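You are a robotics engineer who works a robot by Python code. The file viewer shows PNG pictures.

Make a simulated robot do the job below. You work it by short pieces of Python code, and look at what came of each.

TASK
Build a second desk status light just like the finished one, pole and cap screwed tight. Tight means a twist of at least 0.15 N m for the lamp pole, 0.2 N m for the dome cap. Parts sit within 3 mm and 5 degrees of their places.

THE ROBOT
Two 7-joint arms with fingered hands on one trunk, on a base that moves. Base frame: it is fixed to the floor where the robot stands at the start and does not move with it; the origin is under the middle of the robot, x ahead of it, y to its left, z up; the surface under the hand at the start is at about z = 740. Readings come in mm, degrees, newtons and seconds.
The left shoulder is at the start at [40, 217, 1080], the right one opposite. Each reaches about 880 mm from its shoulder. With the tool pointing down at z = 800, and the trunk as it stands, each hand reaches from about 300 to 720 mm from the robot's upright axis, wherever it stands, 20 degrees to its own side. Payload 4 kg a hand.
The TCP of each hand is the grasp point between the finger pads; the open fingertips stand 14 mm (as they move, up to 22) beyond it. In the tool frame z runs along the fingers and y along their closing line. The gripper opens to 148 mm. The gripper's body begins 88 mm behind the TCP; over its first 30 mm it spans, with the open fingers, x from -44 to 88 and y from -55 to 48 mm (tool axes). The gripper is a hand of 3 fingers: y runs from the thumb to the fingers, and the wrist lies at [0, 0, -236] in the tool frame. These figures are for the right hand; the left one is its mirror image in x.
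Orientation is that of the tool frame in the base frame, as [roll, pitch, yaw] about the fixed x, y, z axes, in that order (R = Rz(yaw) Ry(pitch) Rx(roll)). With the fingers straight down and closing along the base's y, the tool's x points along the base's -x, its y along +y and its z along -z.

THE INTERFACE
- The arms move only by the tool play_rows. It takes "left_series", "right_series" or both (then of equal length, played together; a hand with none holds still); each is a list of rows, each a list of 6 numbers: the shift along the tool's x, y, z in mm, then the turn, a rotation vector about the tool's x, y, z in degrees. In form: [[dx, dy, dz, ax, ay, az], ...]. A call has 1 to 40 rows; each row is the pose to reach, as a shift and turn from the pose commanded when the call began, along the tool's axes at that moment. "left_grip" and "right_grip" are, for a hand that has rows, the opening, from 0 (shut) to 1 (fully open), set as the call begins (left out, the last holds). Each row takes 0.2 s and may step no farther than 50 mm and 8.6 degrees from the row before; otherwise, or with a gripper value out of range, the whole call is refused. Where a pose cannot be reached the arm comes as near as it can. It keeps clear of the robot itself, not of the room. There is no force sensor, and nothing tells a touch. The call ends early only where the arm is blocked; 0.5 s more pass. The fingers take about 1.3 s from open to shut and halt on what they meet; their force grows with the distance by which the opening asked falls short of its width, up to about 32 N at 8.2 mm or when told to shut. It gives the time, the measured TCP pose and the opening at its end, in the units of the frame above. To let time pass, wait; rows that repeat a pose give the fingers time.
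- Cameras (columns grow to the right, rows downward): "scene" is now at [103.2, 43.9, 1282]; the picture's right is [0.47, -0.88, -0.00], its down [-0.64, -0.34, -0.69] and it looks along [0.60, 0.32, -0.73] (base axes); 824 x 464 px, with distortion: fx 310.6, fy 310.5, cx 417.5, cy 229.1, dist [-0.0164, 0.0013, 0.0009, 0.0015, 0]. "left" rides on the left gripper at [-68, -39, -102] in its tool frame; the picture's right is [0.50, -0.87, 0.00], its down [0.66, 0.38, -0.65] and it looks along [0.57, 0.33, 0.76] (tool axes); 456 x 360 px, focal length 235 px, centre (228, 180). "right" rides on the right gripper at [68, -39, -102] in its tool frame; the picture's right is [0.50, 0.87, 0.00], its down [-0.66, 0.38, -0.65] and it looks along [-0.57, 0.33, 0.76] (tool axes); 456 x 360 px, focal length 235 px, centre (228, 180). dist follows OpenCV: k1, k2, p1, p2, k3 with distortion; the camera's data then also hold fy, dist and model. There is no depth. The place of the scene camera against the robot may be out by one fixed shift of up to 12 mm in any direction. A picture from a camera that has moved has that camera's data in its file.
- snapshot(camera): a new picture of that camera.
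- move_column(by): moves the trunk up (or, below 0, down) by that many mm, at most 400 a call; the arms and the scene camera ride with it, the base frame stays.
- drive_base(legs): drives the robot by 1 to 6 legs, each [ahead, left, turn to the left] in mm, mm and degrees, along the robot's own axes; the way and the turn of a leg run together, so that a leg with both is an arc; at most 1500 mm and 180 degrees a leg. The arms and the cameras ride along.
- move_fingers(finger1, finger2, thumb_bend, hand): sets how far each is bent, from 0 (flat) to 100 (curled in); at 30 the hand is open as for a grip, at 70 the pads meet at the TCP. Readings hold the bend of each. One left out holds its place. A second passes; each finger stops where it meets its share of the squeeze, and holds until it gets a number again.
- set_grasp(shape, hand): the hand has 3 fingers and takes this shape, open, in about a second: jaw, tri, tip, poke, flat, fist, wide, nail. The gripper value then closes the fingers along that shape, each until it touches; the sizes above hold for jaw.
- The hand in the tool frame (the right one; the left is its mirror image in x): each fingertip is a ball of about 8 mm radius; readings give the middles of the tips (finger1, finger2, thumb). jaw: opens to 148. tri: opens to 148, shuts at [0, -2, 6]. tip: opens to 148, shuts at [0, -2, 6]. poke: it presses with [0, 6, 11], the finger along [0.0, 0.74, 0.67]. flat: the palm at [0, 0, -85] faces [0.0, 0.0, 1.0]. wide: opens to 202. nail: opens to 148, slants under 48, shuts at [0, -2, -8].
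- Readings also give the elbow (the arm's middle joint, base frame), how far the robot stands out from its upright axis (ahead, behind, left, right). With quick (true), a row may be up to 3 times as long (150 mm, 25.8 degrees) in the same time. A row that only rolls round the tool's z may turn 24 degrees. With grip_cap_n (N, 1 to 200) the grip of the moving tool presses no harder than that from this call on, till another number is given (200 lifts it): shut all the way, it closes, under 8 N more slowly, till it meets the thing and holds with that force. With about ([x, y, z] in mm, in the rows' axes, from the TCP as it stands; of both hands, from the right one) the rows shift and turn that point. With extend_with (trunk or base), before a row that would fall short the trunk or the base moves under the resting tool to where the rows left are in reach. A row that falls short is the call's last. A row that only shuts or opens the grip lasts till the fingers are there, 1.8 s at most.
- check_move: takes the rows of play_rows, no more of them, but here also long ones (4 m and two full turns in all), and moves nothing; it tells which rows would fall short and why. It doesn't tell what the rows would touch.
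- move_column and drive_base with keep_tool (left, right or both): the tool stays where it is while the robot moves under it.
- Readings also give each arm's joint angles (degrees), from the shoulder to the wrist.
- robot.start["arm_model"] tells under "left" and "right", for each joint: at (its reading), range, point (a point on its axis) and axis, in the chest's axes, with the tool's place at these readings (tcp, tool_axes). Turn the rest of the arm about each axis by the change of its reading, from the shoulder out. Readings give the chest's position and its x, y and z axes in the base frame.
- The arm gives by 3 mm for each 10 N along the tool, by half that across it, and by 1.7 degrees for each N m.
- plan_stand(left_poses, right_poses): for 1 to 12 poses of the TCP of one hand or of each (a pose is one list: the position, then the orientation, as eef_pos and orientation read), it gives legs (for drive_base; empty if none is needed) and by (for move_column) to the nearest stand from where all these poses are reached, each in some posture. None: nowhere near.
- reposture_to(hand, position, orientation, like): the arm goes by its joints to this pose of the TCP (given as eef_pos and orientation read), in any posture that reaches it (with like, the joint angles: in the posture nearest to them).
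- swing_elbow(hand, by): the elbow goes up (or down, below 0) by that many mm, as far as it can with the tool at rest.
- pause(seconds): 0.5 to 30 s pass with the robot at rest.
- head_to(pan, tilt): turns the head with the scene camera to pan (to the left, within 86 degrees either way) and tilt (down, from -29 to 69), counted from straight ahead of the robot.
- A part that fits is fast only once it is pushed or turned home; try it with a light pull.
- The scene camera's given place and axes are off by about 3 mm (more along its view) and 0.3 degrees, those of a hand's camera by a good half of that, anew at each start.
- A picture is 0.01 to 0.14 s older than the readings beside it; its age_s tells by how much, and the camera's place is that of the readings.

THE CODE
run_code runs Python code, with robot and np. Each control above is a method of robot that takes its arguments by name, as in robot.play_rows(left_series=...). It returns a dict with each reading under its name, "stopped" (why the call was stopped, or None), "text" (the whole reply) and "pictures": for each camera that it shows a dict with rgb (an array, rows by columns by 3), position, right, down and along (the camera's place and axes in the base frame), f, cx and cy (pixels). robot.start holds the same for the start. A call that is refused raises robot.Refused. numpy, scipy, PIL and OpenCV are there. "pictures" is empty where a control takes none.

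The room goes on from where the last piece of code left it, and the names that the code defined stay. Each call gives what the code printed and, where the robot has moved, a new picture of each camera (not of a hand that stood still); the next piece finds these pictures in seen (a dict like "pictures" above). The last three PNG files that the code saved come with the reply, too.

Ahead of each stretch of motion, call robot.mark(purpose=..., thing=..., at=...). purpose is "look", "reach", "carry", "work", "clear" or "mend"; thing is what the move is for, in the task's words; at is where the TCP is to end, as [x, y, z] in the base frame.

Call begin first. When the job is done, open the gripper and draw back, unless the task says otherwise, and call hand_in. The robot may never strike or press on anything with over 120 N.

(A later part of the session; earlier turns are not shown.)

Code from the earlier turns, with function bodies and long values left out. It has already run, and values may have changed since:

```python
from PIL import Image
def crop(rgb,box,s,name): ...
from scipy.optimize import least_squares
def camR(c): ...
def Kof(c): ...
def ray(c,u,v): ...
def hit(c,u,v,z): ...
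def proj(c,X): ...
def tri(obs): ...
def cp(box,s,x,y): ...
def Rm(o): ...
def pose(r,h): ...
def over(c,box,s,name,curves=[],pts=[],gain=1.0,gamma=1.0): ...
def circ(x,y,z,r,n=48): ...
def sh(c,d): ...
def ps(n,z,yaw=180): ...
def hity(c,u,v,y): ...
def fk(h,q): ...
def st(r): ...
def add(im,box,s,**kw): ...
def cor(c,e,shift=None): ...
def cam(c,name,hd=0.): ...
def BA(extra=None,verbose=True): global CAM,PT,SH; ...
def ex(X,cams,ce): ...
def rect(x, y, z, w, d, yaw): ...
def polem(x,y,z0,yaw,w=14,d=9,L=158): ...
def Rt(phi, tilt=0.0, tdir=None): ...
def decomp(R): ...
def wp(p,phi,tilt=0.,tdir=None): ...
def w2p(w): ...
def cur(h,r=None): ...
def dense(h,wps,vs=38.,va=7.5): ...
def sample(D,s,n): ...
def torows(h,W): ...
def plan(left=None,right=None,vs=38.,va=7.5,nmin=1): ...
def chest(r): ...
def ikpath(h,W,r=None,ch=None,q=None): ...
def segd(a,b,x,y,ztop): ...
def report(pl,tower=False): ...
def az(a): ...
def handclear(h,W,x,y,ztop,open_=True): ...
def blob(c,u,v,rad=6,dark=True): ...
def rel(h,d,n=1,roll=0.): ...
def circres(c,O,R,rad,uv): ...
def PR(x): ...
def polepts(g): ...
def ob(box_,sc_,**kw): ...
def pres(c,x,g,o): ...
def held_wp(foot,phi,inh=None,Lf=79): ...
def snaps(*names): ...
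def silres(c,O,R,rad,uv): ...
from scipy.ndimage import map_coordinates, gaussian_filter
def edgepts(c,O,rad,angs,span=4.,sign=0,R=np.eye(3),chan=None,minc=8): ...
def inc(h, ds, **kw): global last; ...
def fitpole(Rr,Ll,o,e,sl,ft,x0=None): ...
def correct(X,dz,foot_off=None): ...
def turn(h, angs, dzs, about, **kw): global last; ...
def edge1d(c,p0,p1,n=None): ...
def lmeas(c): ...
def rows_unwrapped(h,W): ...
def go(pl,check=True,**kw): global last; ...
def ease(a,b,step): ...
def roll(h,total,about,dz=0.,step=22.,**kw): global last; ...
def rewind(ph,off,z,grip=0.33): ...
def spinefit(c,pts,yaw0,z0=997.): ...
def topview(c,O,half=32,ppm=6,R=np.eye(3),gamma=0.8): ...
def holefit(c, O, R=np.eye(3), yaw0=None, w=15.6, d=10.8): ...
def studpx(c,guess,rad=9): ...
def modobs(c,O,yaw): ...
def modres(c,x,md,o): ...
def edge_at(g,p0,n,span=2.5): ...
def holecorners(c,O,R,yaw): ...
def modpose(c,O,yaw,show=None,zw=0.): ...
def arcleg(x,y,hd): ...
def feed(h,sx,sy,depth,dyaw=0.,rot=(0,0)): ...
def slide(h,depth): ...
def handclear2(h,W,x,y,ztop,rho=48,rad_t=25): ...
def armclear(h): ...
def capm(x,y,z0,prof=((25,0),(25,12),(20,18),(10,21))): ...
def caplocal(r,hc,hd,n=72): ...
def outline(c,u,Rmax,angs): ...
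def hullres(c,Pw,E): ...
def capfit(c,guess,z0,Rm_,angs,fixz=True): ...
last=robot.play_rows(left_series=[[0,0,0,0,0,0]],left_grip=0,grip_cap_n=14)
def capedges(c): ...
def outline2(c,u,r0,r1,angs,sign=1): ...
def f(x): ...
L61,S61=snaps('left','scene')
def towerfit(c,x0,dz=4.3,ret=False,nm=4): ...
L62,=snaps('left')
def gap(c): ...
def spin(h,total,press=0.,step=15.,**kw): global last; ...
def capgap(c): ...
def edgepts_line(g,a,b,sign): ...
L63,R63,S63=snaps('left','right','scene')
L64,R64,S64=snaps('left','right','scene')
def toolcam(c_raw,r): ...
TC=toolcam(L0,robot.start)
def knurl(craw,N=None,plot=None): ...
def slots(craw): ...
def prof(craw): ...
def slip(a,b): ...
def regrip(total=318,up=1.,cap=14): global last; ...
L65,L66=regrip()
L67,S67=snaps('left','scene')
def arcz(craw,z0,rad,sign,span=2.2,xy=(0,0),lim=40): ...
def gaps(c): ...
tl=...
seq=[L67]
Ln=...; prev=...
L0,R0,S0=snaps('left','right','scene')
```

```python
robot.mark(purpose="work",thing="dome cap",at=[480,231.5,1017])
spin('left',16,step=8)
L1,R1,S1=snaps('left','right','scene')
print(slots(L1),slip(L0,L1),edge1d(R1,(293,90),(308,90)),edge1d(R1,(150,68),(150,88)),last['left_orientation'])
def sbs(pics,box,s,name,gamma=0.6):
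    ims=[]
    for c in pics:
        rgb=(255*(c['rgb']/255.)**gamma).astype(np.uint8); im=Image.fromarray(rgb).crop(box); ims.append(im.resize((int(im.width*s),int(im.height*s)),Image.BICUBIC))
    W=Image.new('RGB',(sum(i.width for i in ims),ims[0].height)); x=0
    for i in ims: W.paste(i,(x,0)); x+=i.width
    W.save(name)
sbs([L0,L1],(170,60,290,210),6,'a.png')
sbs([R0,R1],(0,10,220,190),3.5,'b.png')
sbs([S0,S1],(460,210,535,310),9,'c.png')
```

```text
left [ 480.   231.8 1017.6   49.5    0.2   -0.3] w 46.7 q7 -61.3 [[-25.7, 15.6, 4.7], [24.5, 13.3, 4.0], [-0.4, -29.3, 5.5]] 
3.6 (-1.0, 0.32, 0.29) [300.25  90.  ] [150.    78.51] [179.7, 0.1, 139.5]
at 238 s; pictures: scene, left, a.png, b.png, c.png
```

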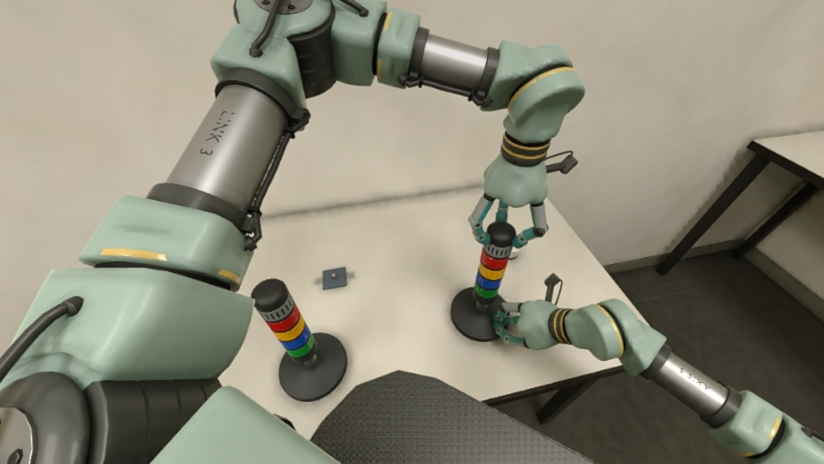

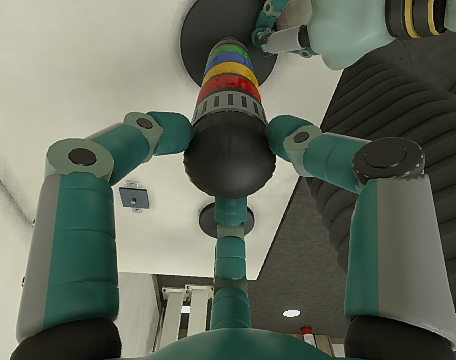

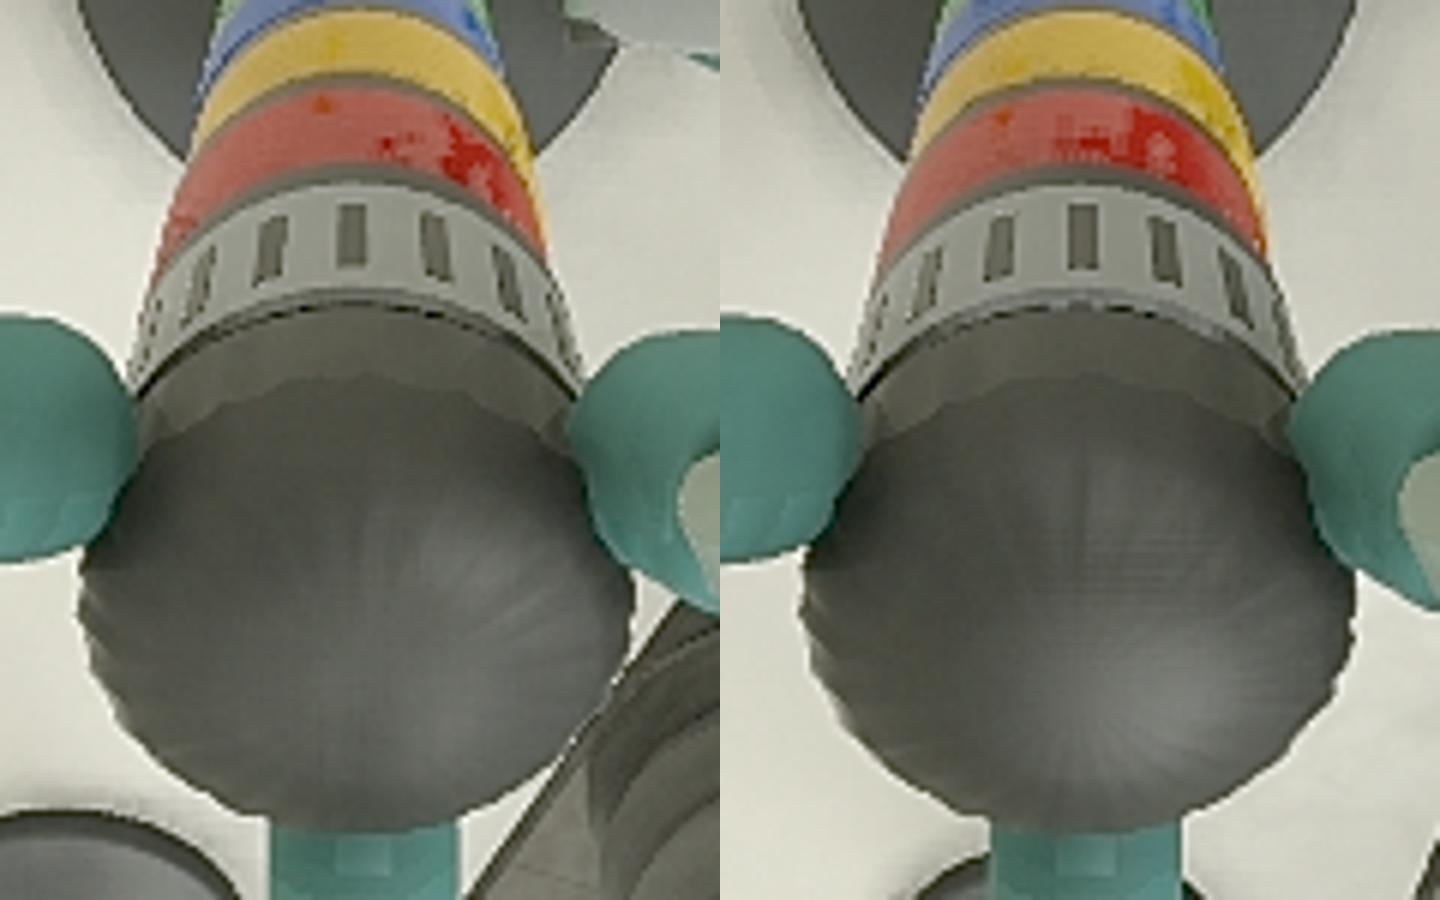

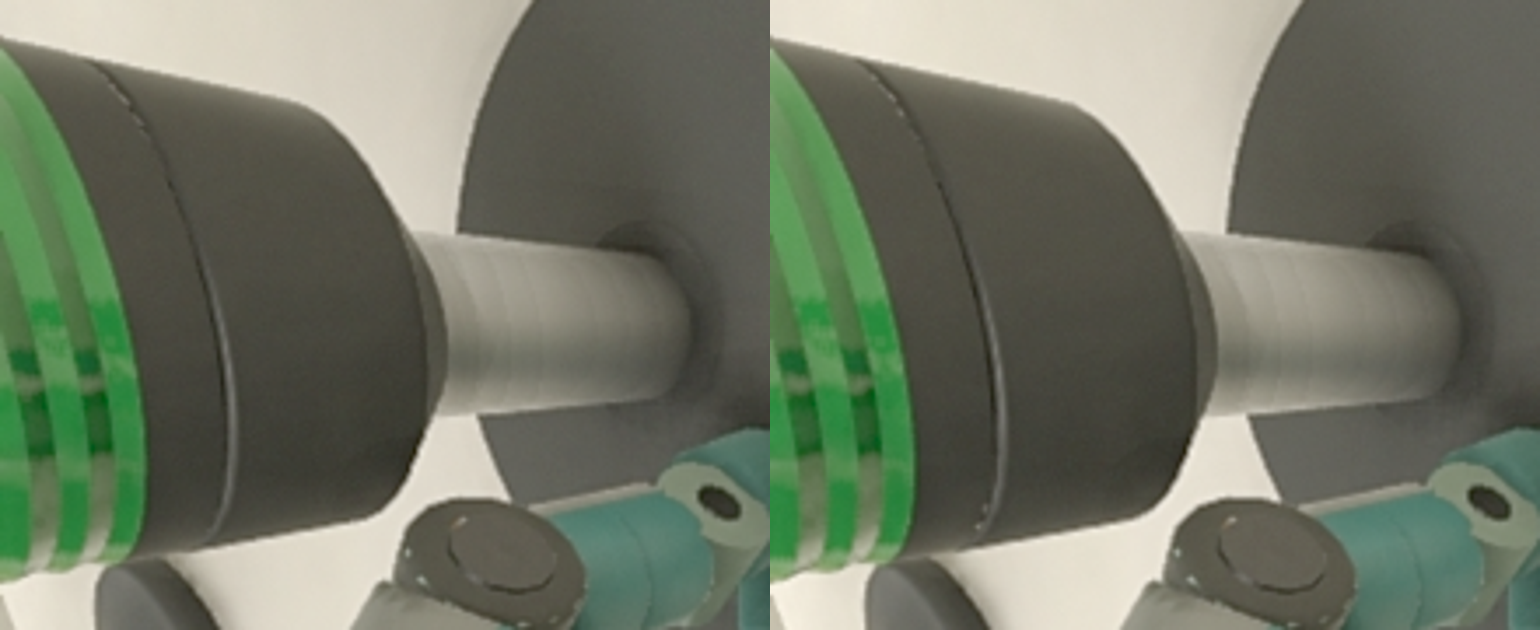

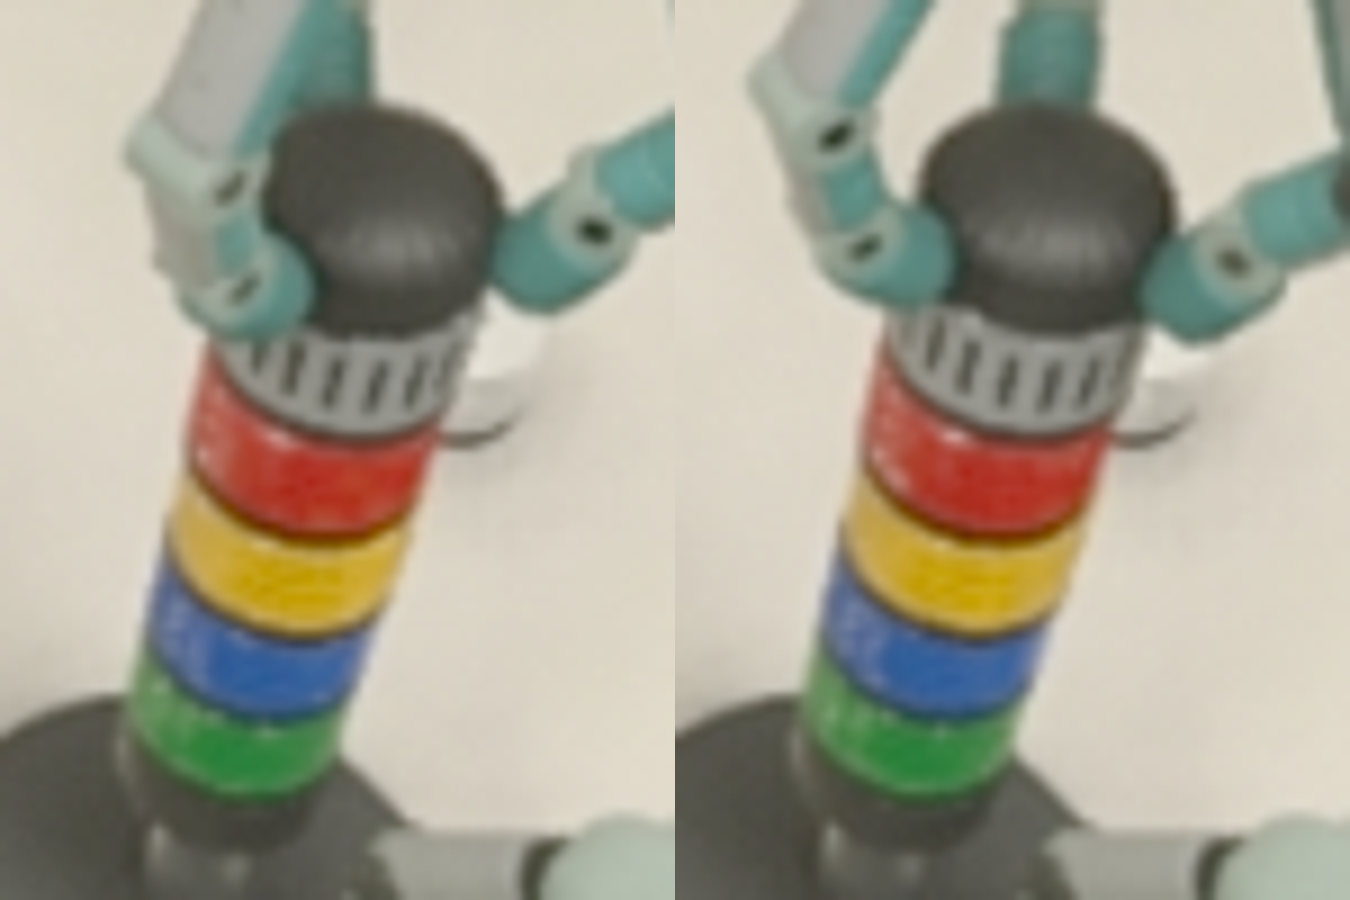

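```python
spin('left',16,step=8)
L2,R2,S2=snaps('left','right','scene')
print(slots(L2),slip(L1,L2),edge1d(R2,(293,90),(308,90)),edge1d(R2,(150,68),(150,88)),last['left_orientation'],last['right_fingertips'],last['right_eef_pos'])
sbs([L1,L2],(170,60,290,210),6,'a.png')
def enh(c,box,s):
    g=c['rgb'].astype(float).mean(2); h=gaussian_filter(g,0.8)-gaussian_filter(g,5); h=np.clip(128+h*30,0,255).astype(np.uint8)
    im=Image.fromarray(h).crop(box); return im.resize((int(im.width*s),int(im.height*s)),Image.BICUBIC)
ims=[enh(c,(0,0,310,200),2.4) for c in (R0,R1,R2)]
W=Image.new('L',(ims[0].width*2,ims[0].height*2))
for i,m in enumerate(ims): W.paste(m,((i%2)*m.width,(i//2)*m.height))
W.save('b.png')
```

```text
left [ 480.4  232.6 1017.7   33.8    0.    -0.2] w 46.3 q7 -76.9 [[-25.7, 15.6, 4.7], [24.5, 13.3, 4.0], [-0.4, -29.3, 5.5]] 
6.2 (0.0, 0.86, 0.86) [300.37  90.  ] [150.   78.5] [179.8, 0.1, 123.8] [[6.7, 2.8, 5.0], [-3.6, 3.3, 5.9], [0.1, -5.1, 5.7]] [444.1, 195.1, 774.6]
at 239 s; pictures: scene, left, a.png, b.png
```

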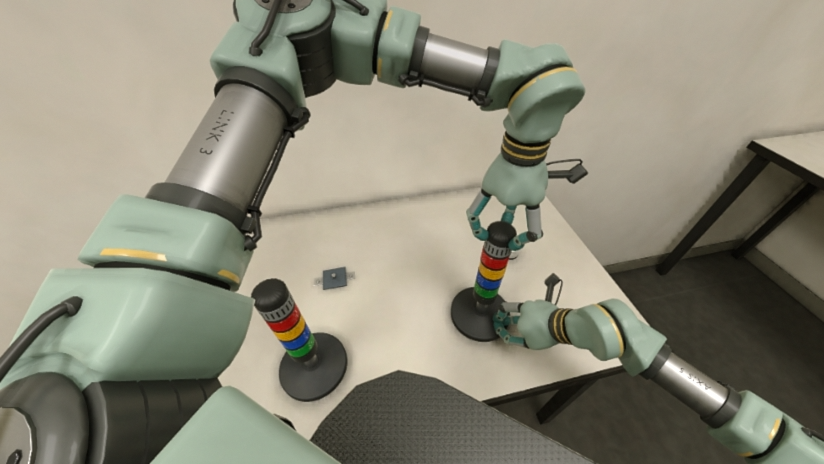

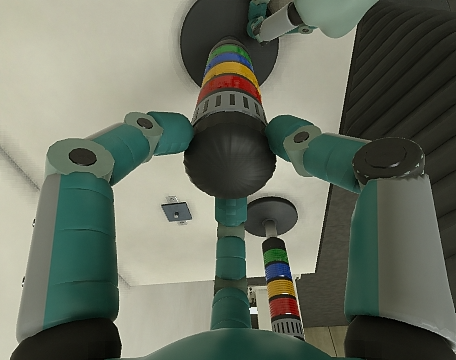

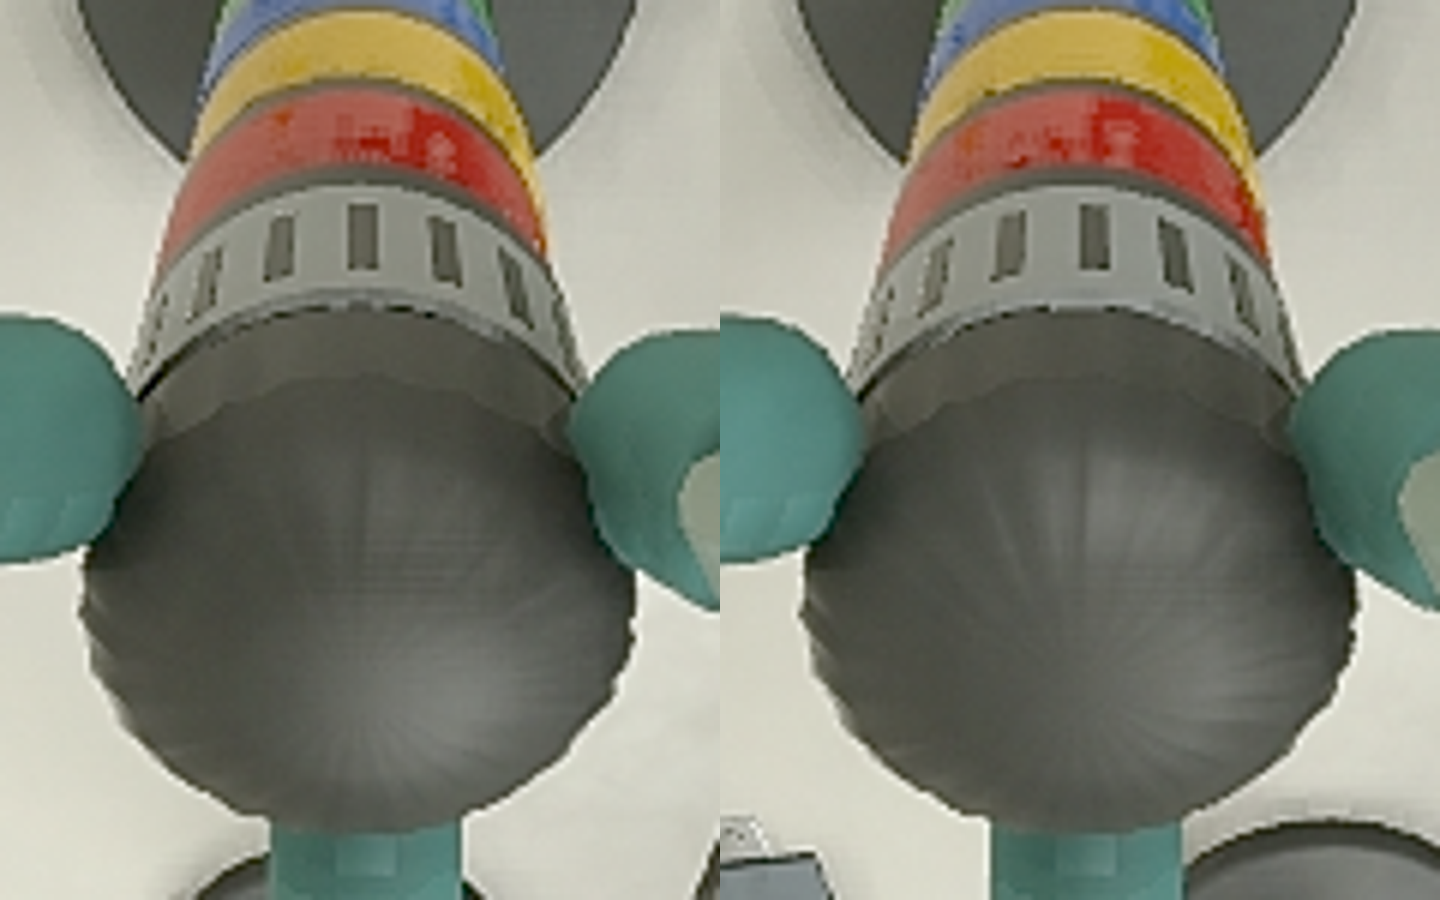

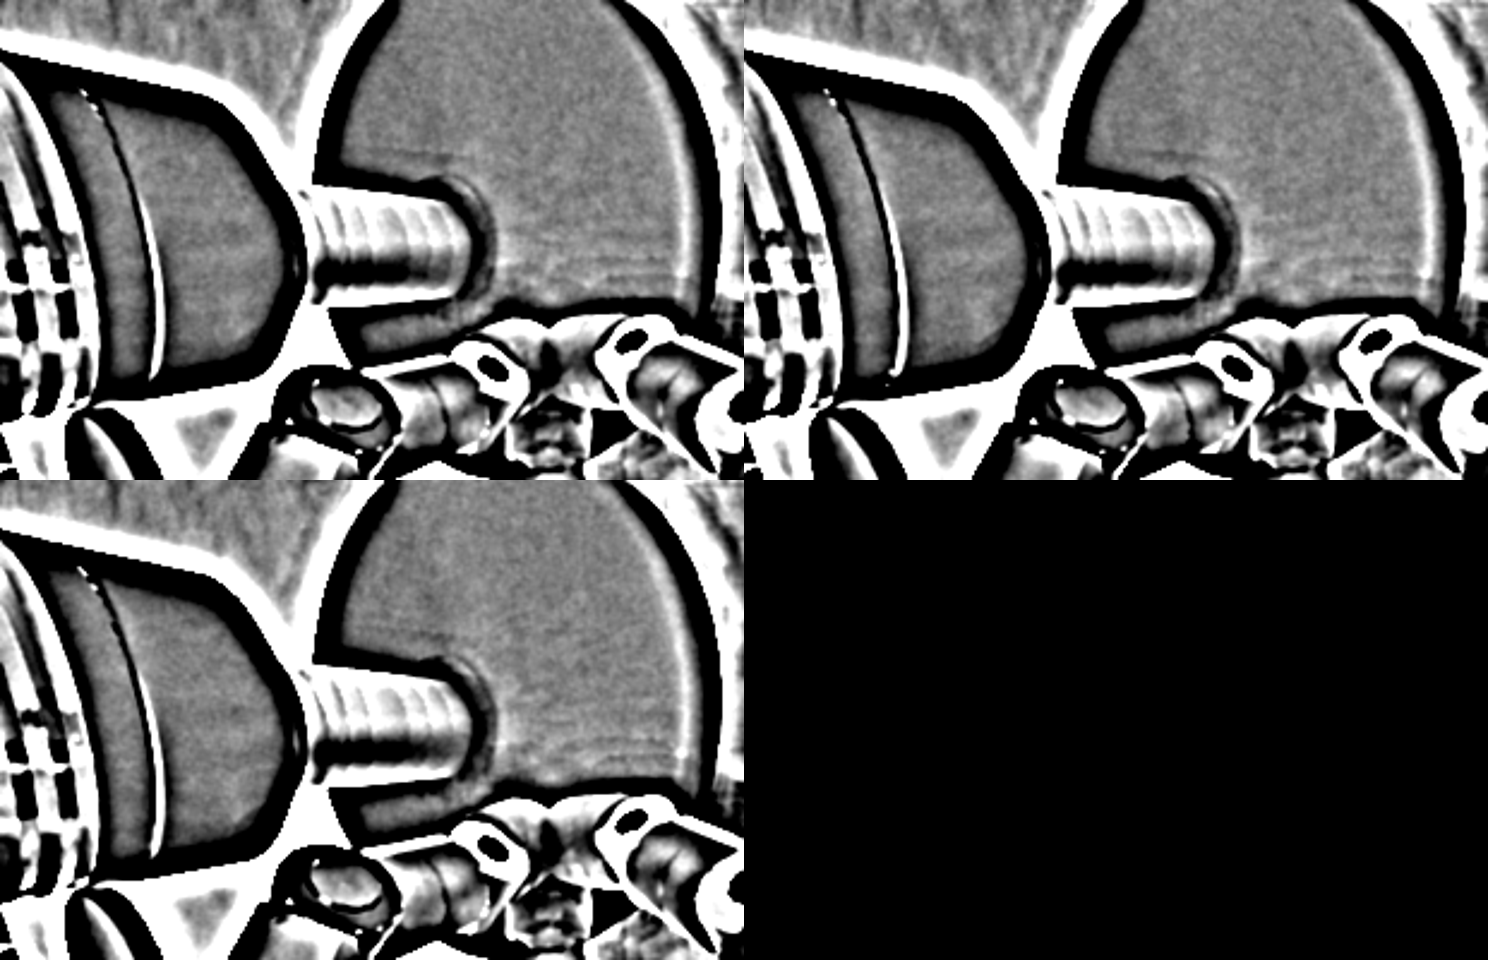

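```python
spin('left',20,step=8)
L3,R3,S3=snaps('left','right','scene')
print(slots(L3),slip(L2,L3),edge1d(R3,(293,90),(308,90)),edge1d(R3,(150,68),(150,88)),last['left_orientation'],last['right_fingertips'],last['right_eef_pos'])
sbs([L2,L3],(170,60,290,210),6,'a.png')
sbs([R2,R3],(0,10,220,190),3.5,'b.png')
```

```text
left [ 480.5  232.4 1017.7   13.6   -0.1   -0.1] w 46.3 q7 -97.0 [[-25.5, 13.7, 5.6], [24.5, 13.3, 4.0], [-0.4, -29.3, 5.5]] 
3.3 (0.0, 0.94, 0.94) [300.42  90.  ] [150.    78.51] [179.9, 0.1, 103.6] [[6.7, 2.8, 5.0], [-3.6, 3.3, 5.9], [0.1, -5.1, 5.7]] [444.1, 195.2, 774.6]
at 240 s; pictures: scene, left, a.png, b.png
```

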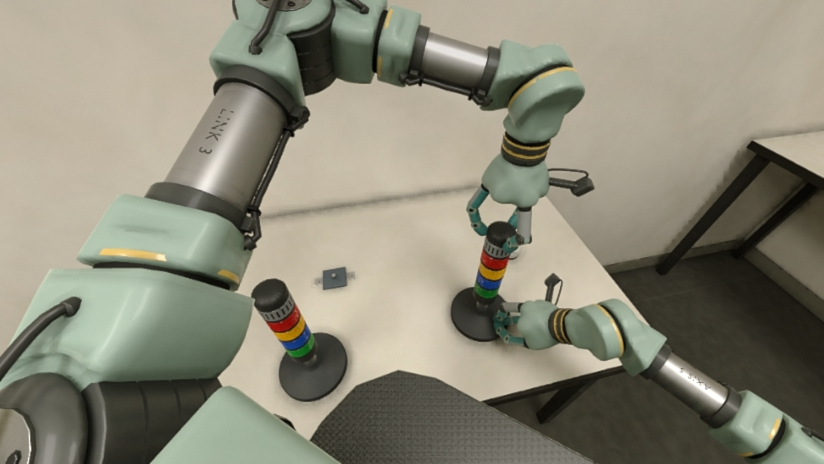

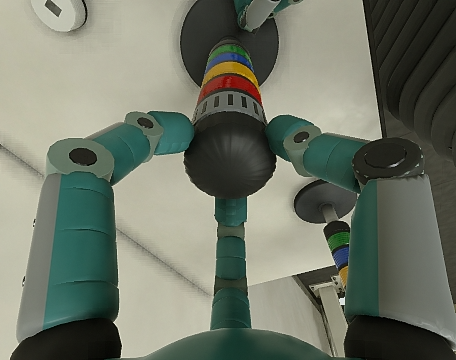

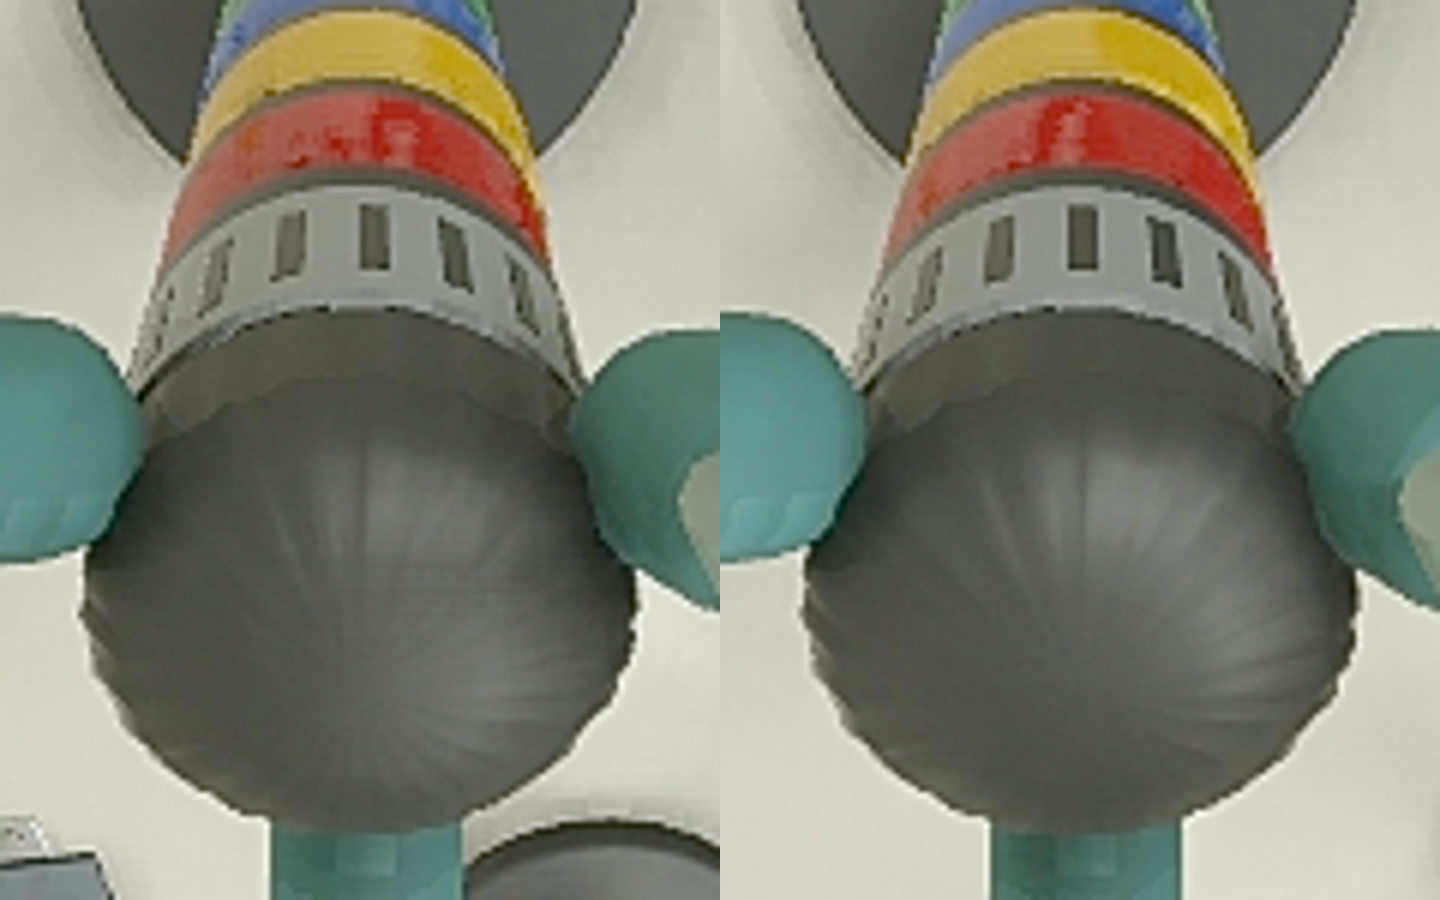

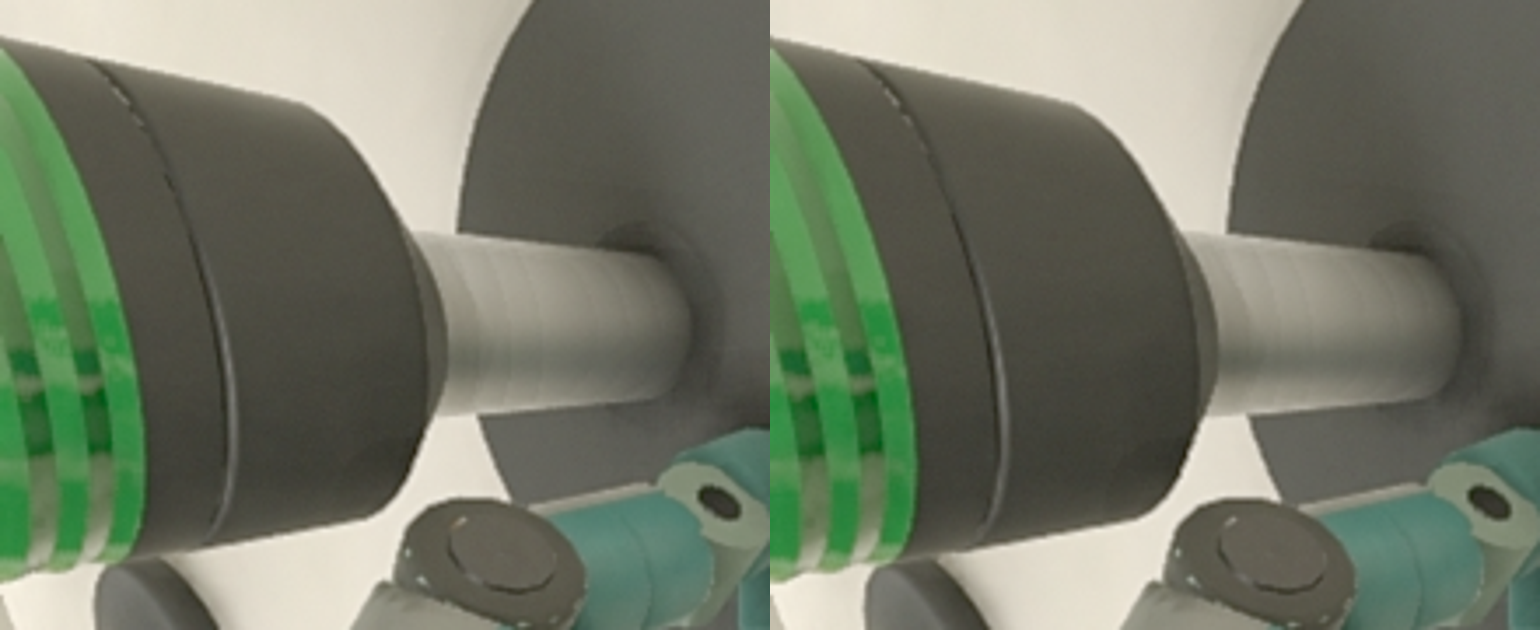

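```python
def slots20(craw):
    c=dict(TC); c['rgb']=craw['rgb']; g=c['rgb'].astype(float).mean(2); a=np.arange(210-42,210+42,0.5)
    v=np.mean([map_coordinates(g,proj(c,np.c_[25*np.cos(np.radians(a)),25*np.sin(np.radians(a)),0*a+z]).T[::-1],order=1) for z in(26,28,30,32)],0)
    v=-(v-gaussian_filter(v,40))*np.hanning(len(a)); return round(float(np.degrees(np.angle((v*np.exp(1j*20*np.radians(a-210))).sum()))/20),1)
print([slots20(x) for x in (L0,L1,L2,L3)])
spin('left',68,step=10)
L4,R4,S4=snaps('left','right','scene')
print(slots20(L4),'expected if still',((slots20(L3)-68+9)%18)-9,slip(L3,L4),edge1d(R4,(293,90),(308,90)),edge1d(R4,(150,68),(150,88)),last['left_orientation'],last['right_fingertips'],last['right_eef_pos'])
sbs([L3,L4],(170,60,290,210),6,'a.png')
sbs([R3,R4],(0,10,220,190),3.5,'b.png')
```

```text
[0.9, 3.1, 5.5, 3.1]
left [ 482.1  231.8 1017.8  -54.2    0.     0. ] w 45.3 q7 -165.2 [[-26.8, 14.2, 4.6], [23.7, 13.2, 5.1], [-0.4, -29.3, 5.5]] 
6.3 expected if still 7.099999999999994 (2.0, 0.67, 0.56) [300.37  90.  ] [150.    78.61] [180.0, 0.0, 35.8] [[6.7, 2.8, 5.0], [-3.6, 3.3, 5.9], [0.1, -5.1, 5.7]] [444.2, 195.1, 774.6]
at 242 s; pictures: scene, left, a.png, b.png
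```

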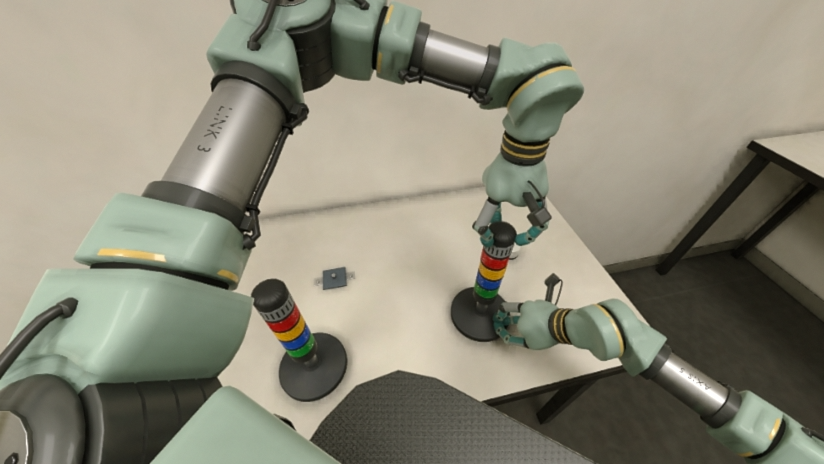

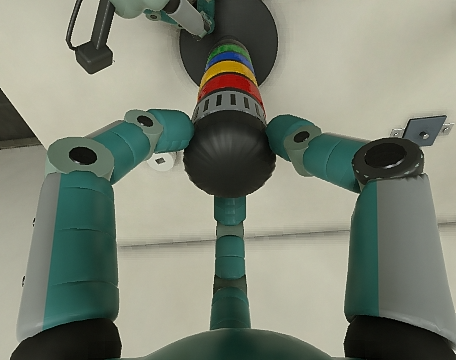

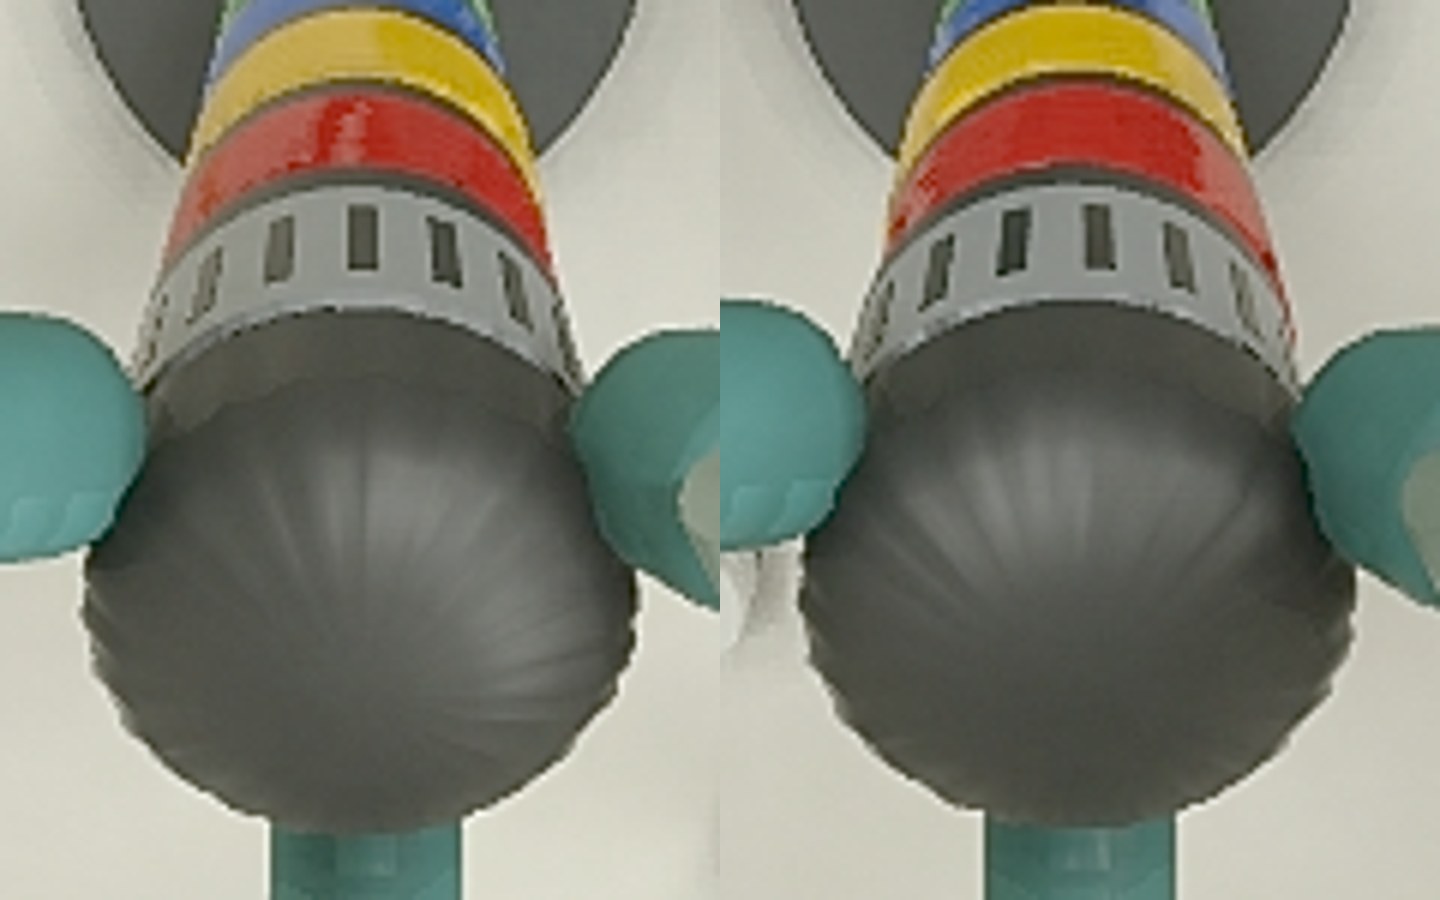

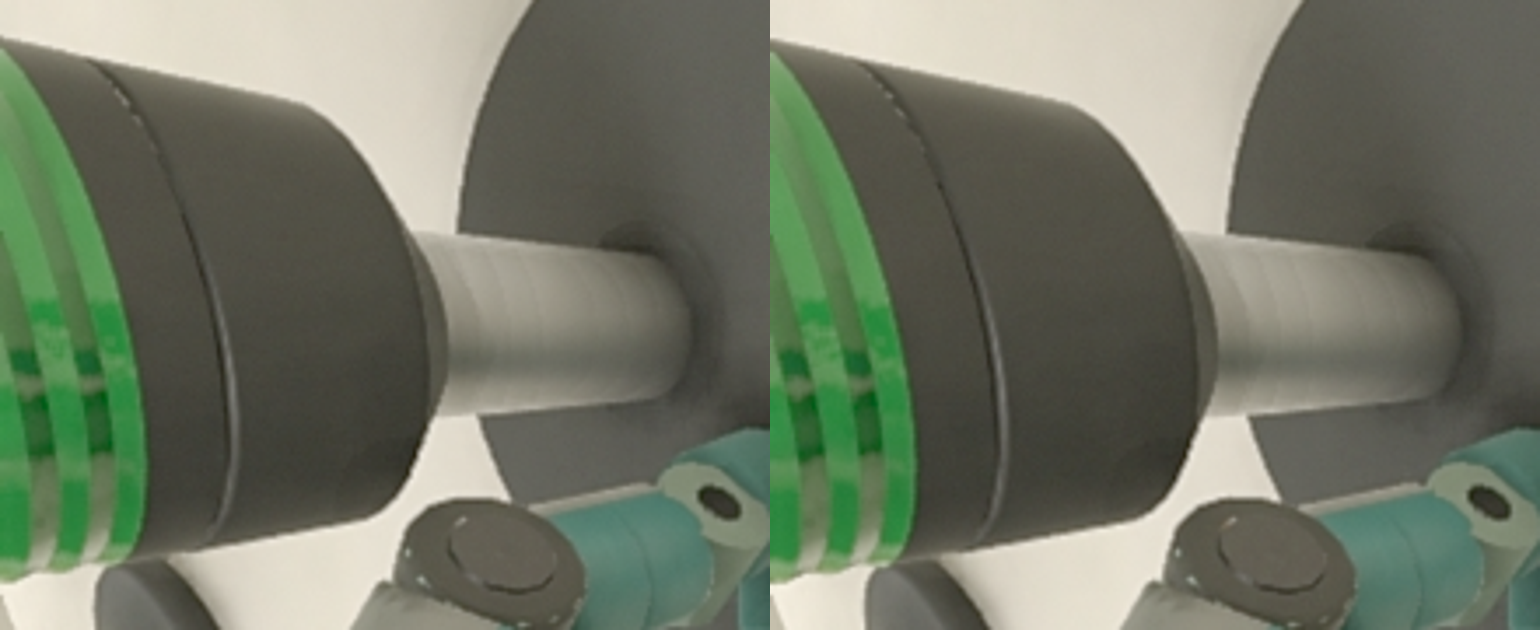

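```python
robot.mark(purpose="work",thing="dome cap",at=[480,231.5,1017])
Lo,Lc=regrip(total=220,up=0.,cap=16)
print(cur('left').round(1),slots20(Lo),slots20(Lc))
sbs([Lo,Lc],(170,60,290,210),6,'a.png')
```

```text
open [ 481.4  232.1 1019.4  165.9    0.    -0.2] 53.9
43.8 [[-25.6, 15.8, 5.7], [25.6, 15.1, 4.8], [-0.8, -29.5, 5.5]]
[ 481.4  231.8 1019.1  165.7    0.2   -0. ] -6.8 -7.1
at 248 s; pictures: scene, left, a.png
```

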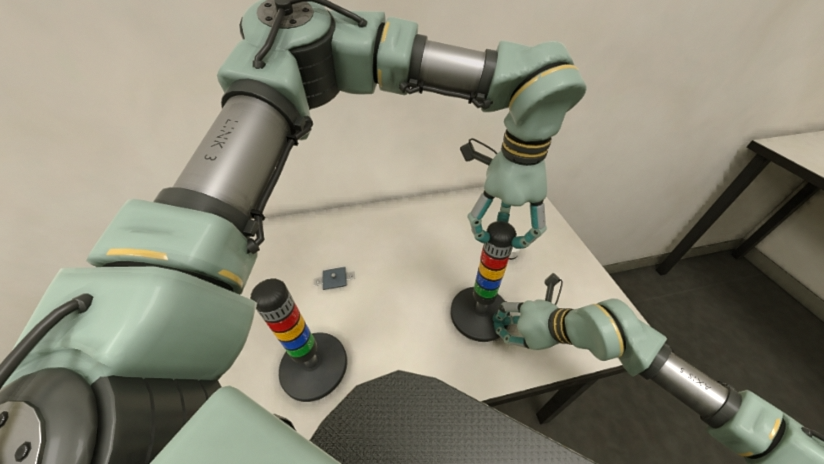

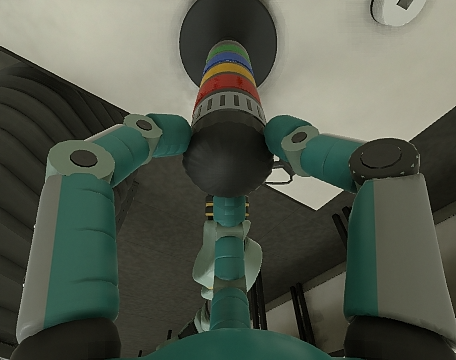

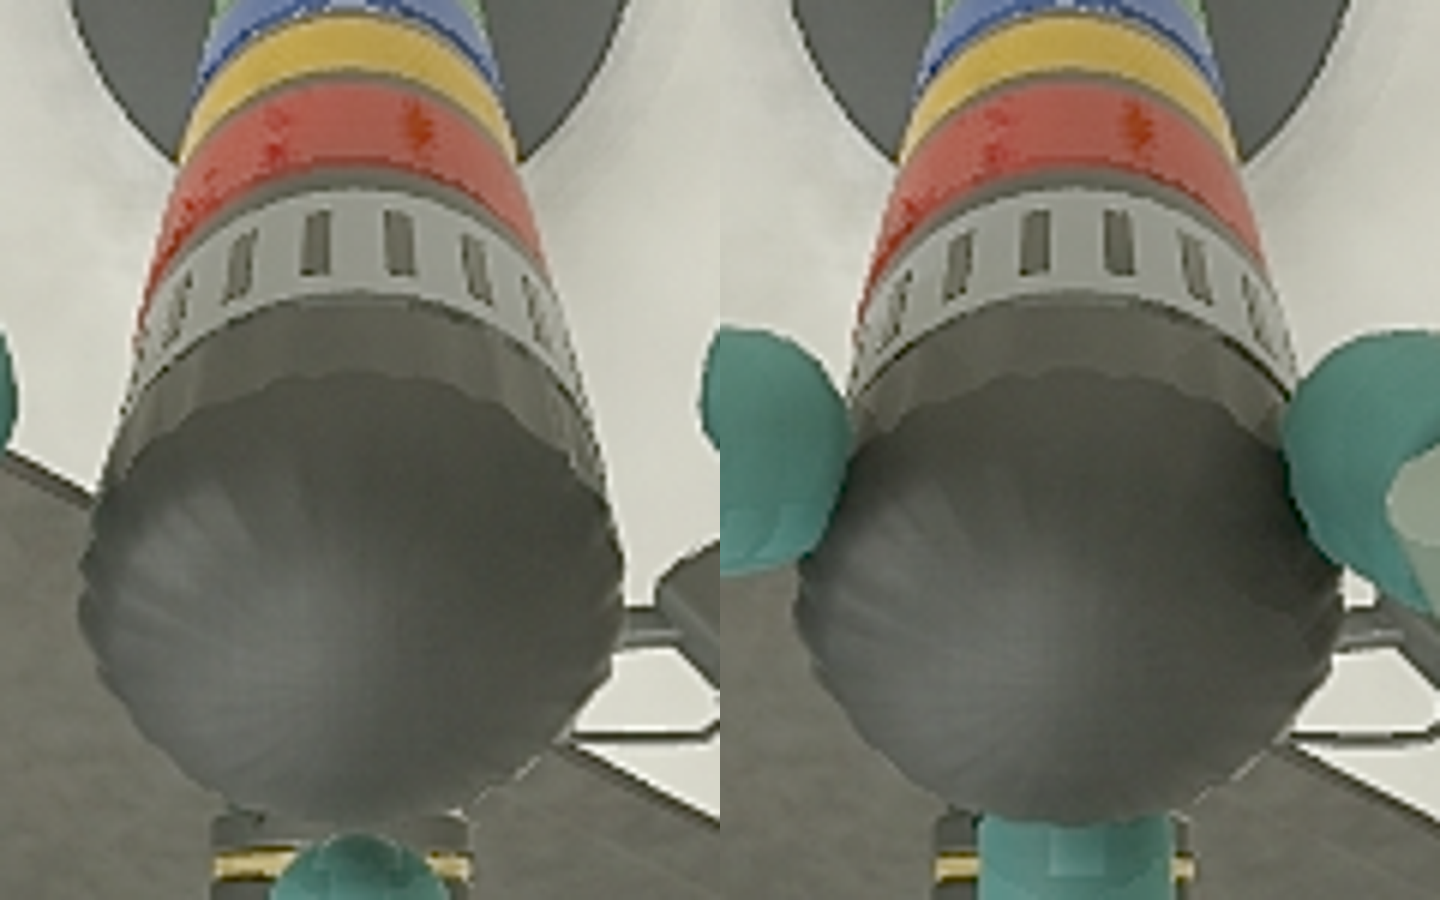

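```python
def step(deg,Lp,Rp,st=10):
    spin('left',deg,step=st)
    L,R,S=snaps('left','right','scene')
    print(slots20(L),'expected if still',round(((slots20(Lp)-deg+9)%18)-9,1),slip(Lp,L),edge1d(R,(293,90),(308,90)),edge1d(R,(150,68),(150,88)),last['left_orientation'],last['right_fingertips'],last['right_eef_pos'])
    sbs([Lp,L],(170,60,290,210),6,'a.png'); sbs([Rp,R],(0,10,220,190),3.5,'b.png')
    return L,R,S
L5,R5,S5=step(81,Lc,R4)
```

```text
left [ 481.1  231.7 1019.    84.6    0.4   -0.3] w 44.2 q7 -26.5 [[-25.6, 15.8, 5.7], [25.1, 13.5, 5.1], [-0.8, -29.5, 5.5]] 
2.1 expected if still 1.9 (-1.0, 0.33, 0.17) [300.26  90.  ] [150.    78.54] [179.6, 0.3, 174.6] [[6.7, 2.8, 5.0], [-3.6, 3.3, 5.9], [0.1, -5.1, 5.7]] [444.2, 195.0, 774.6]
at 250 s; pictures: scene, left, a.png, b.png
```

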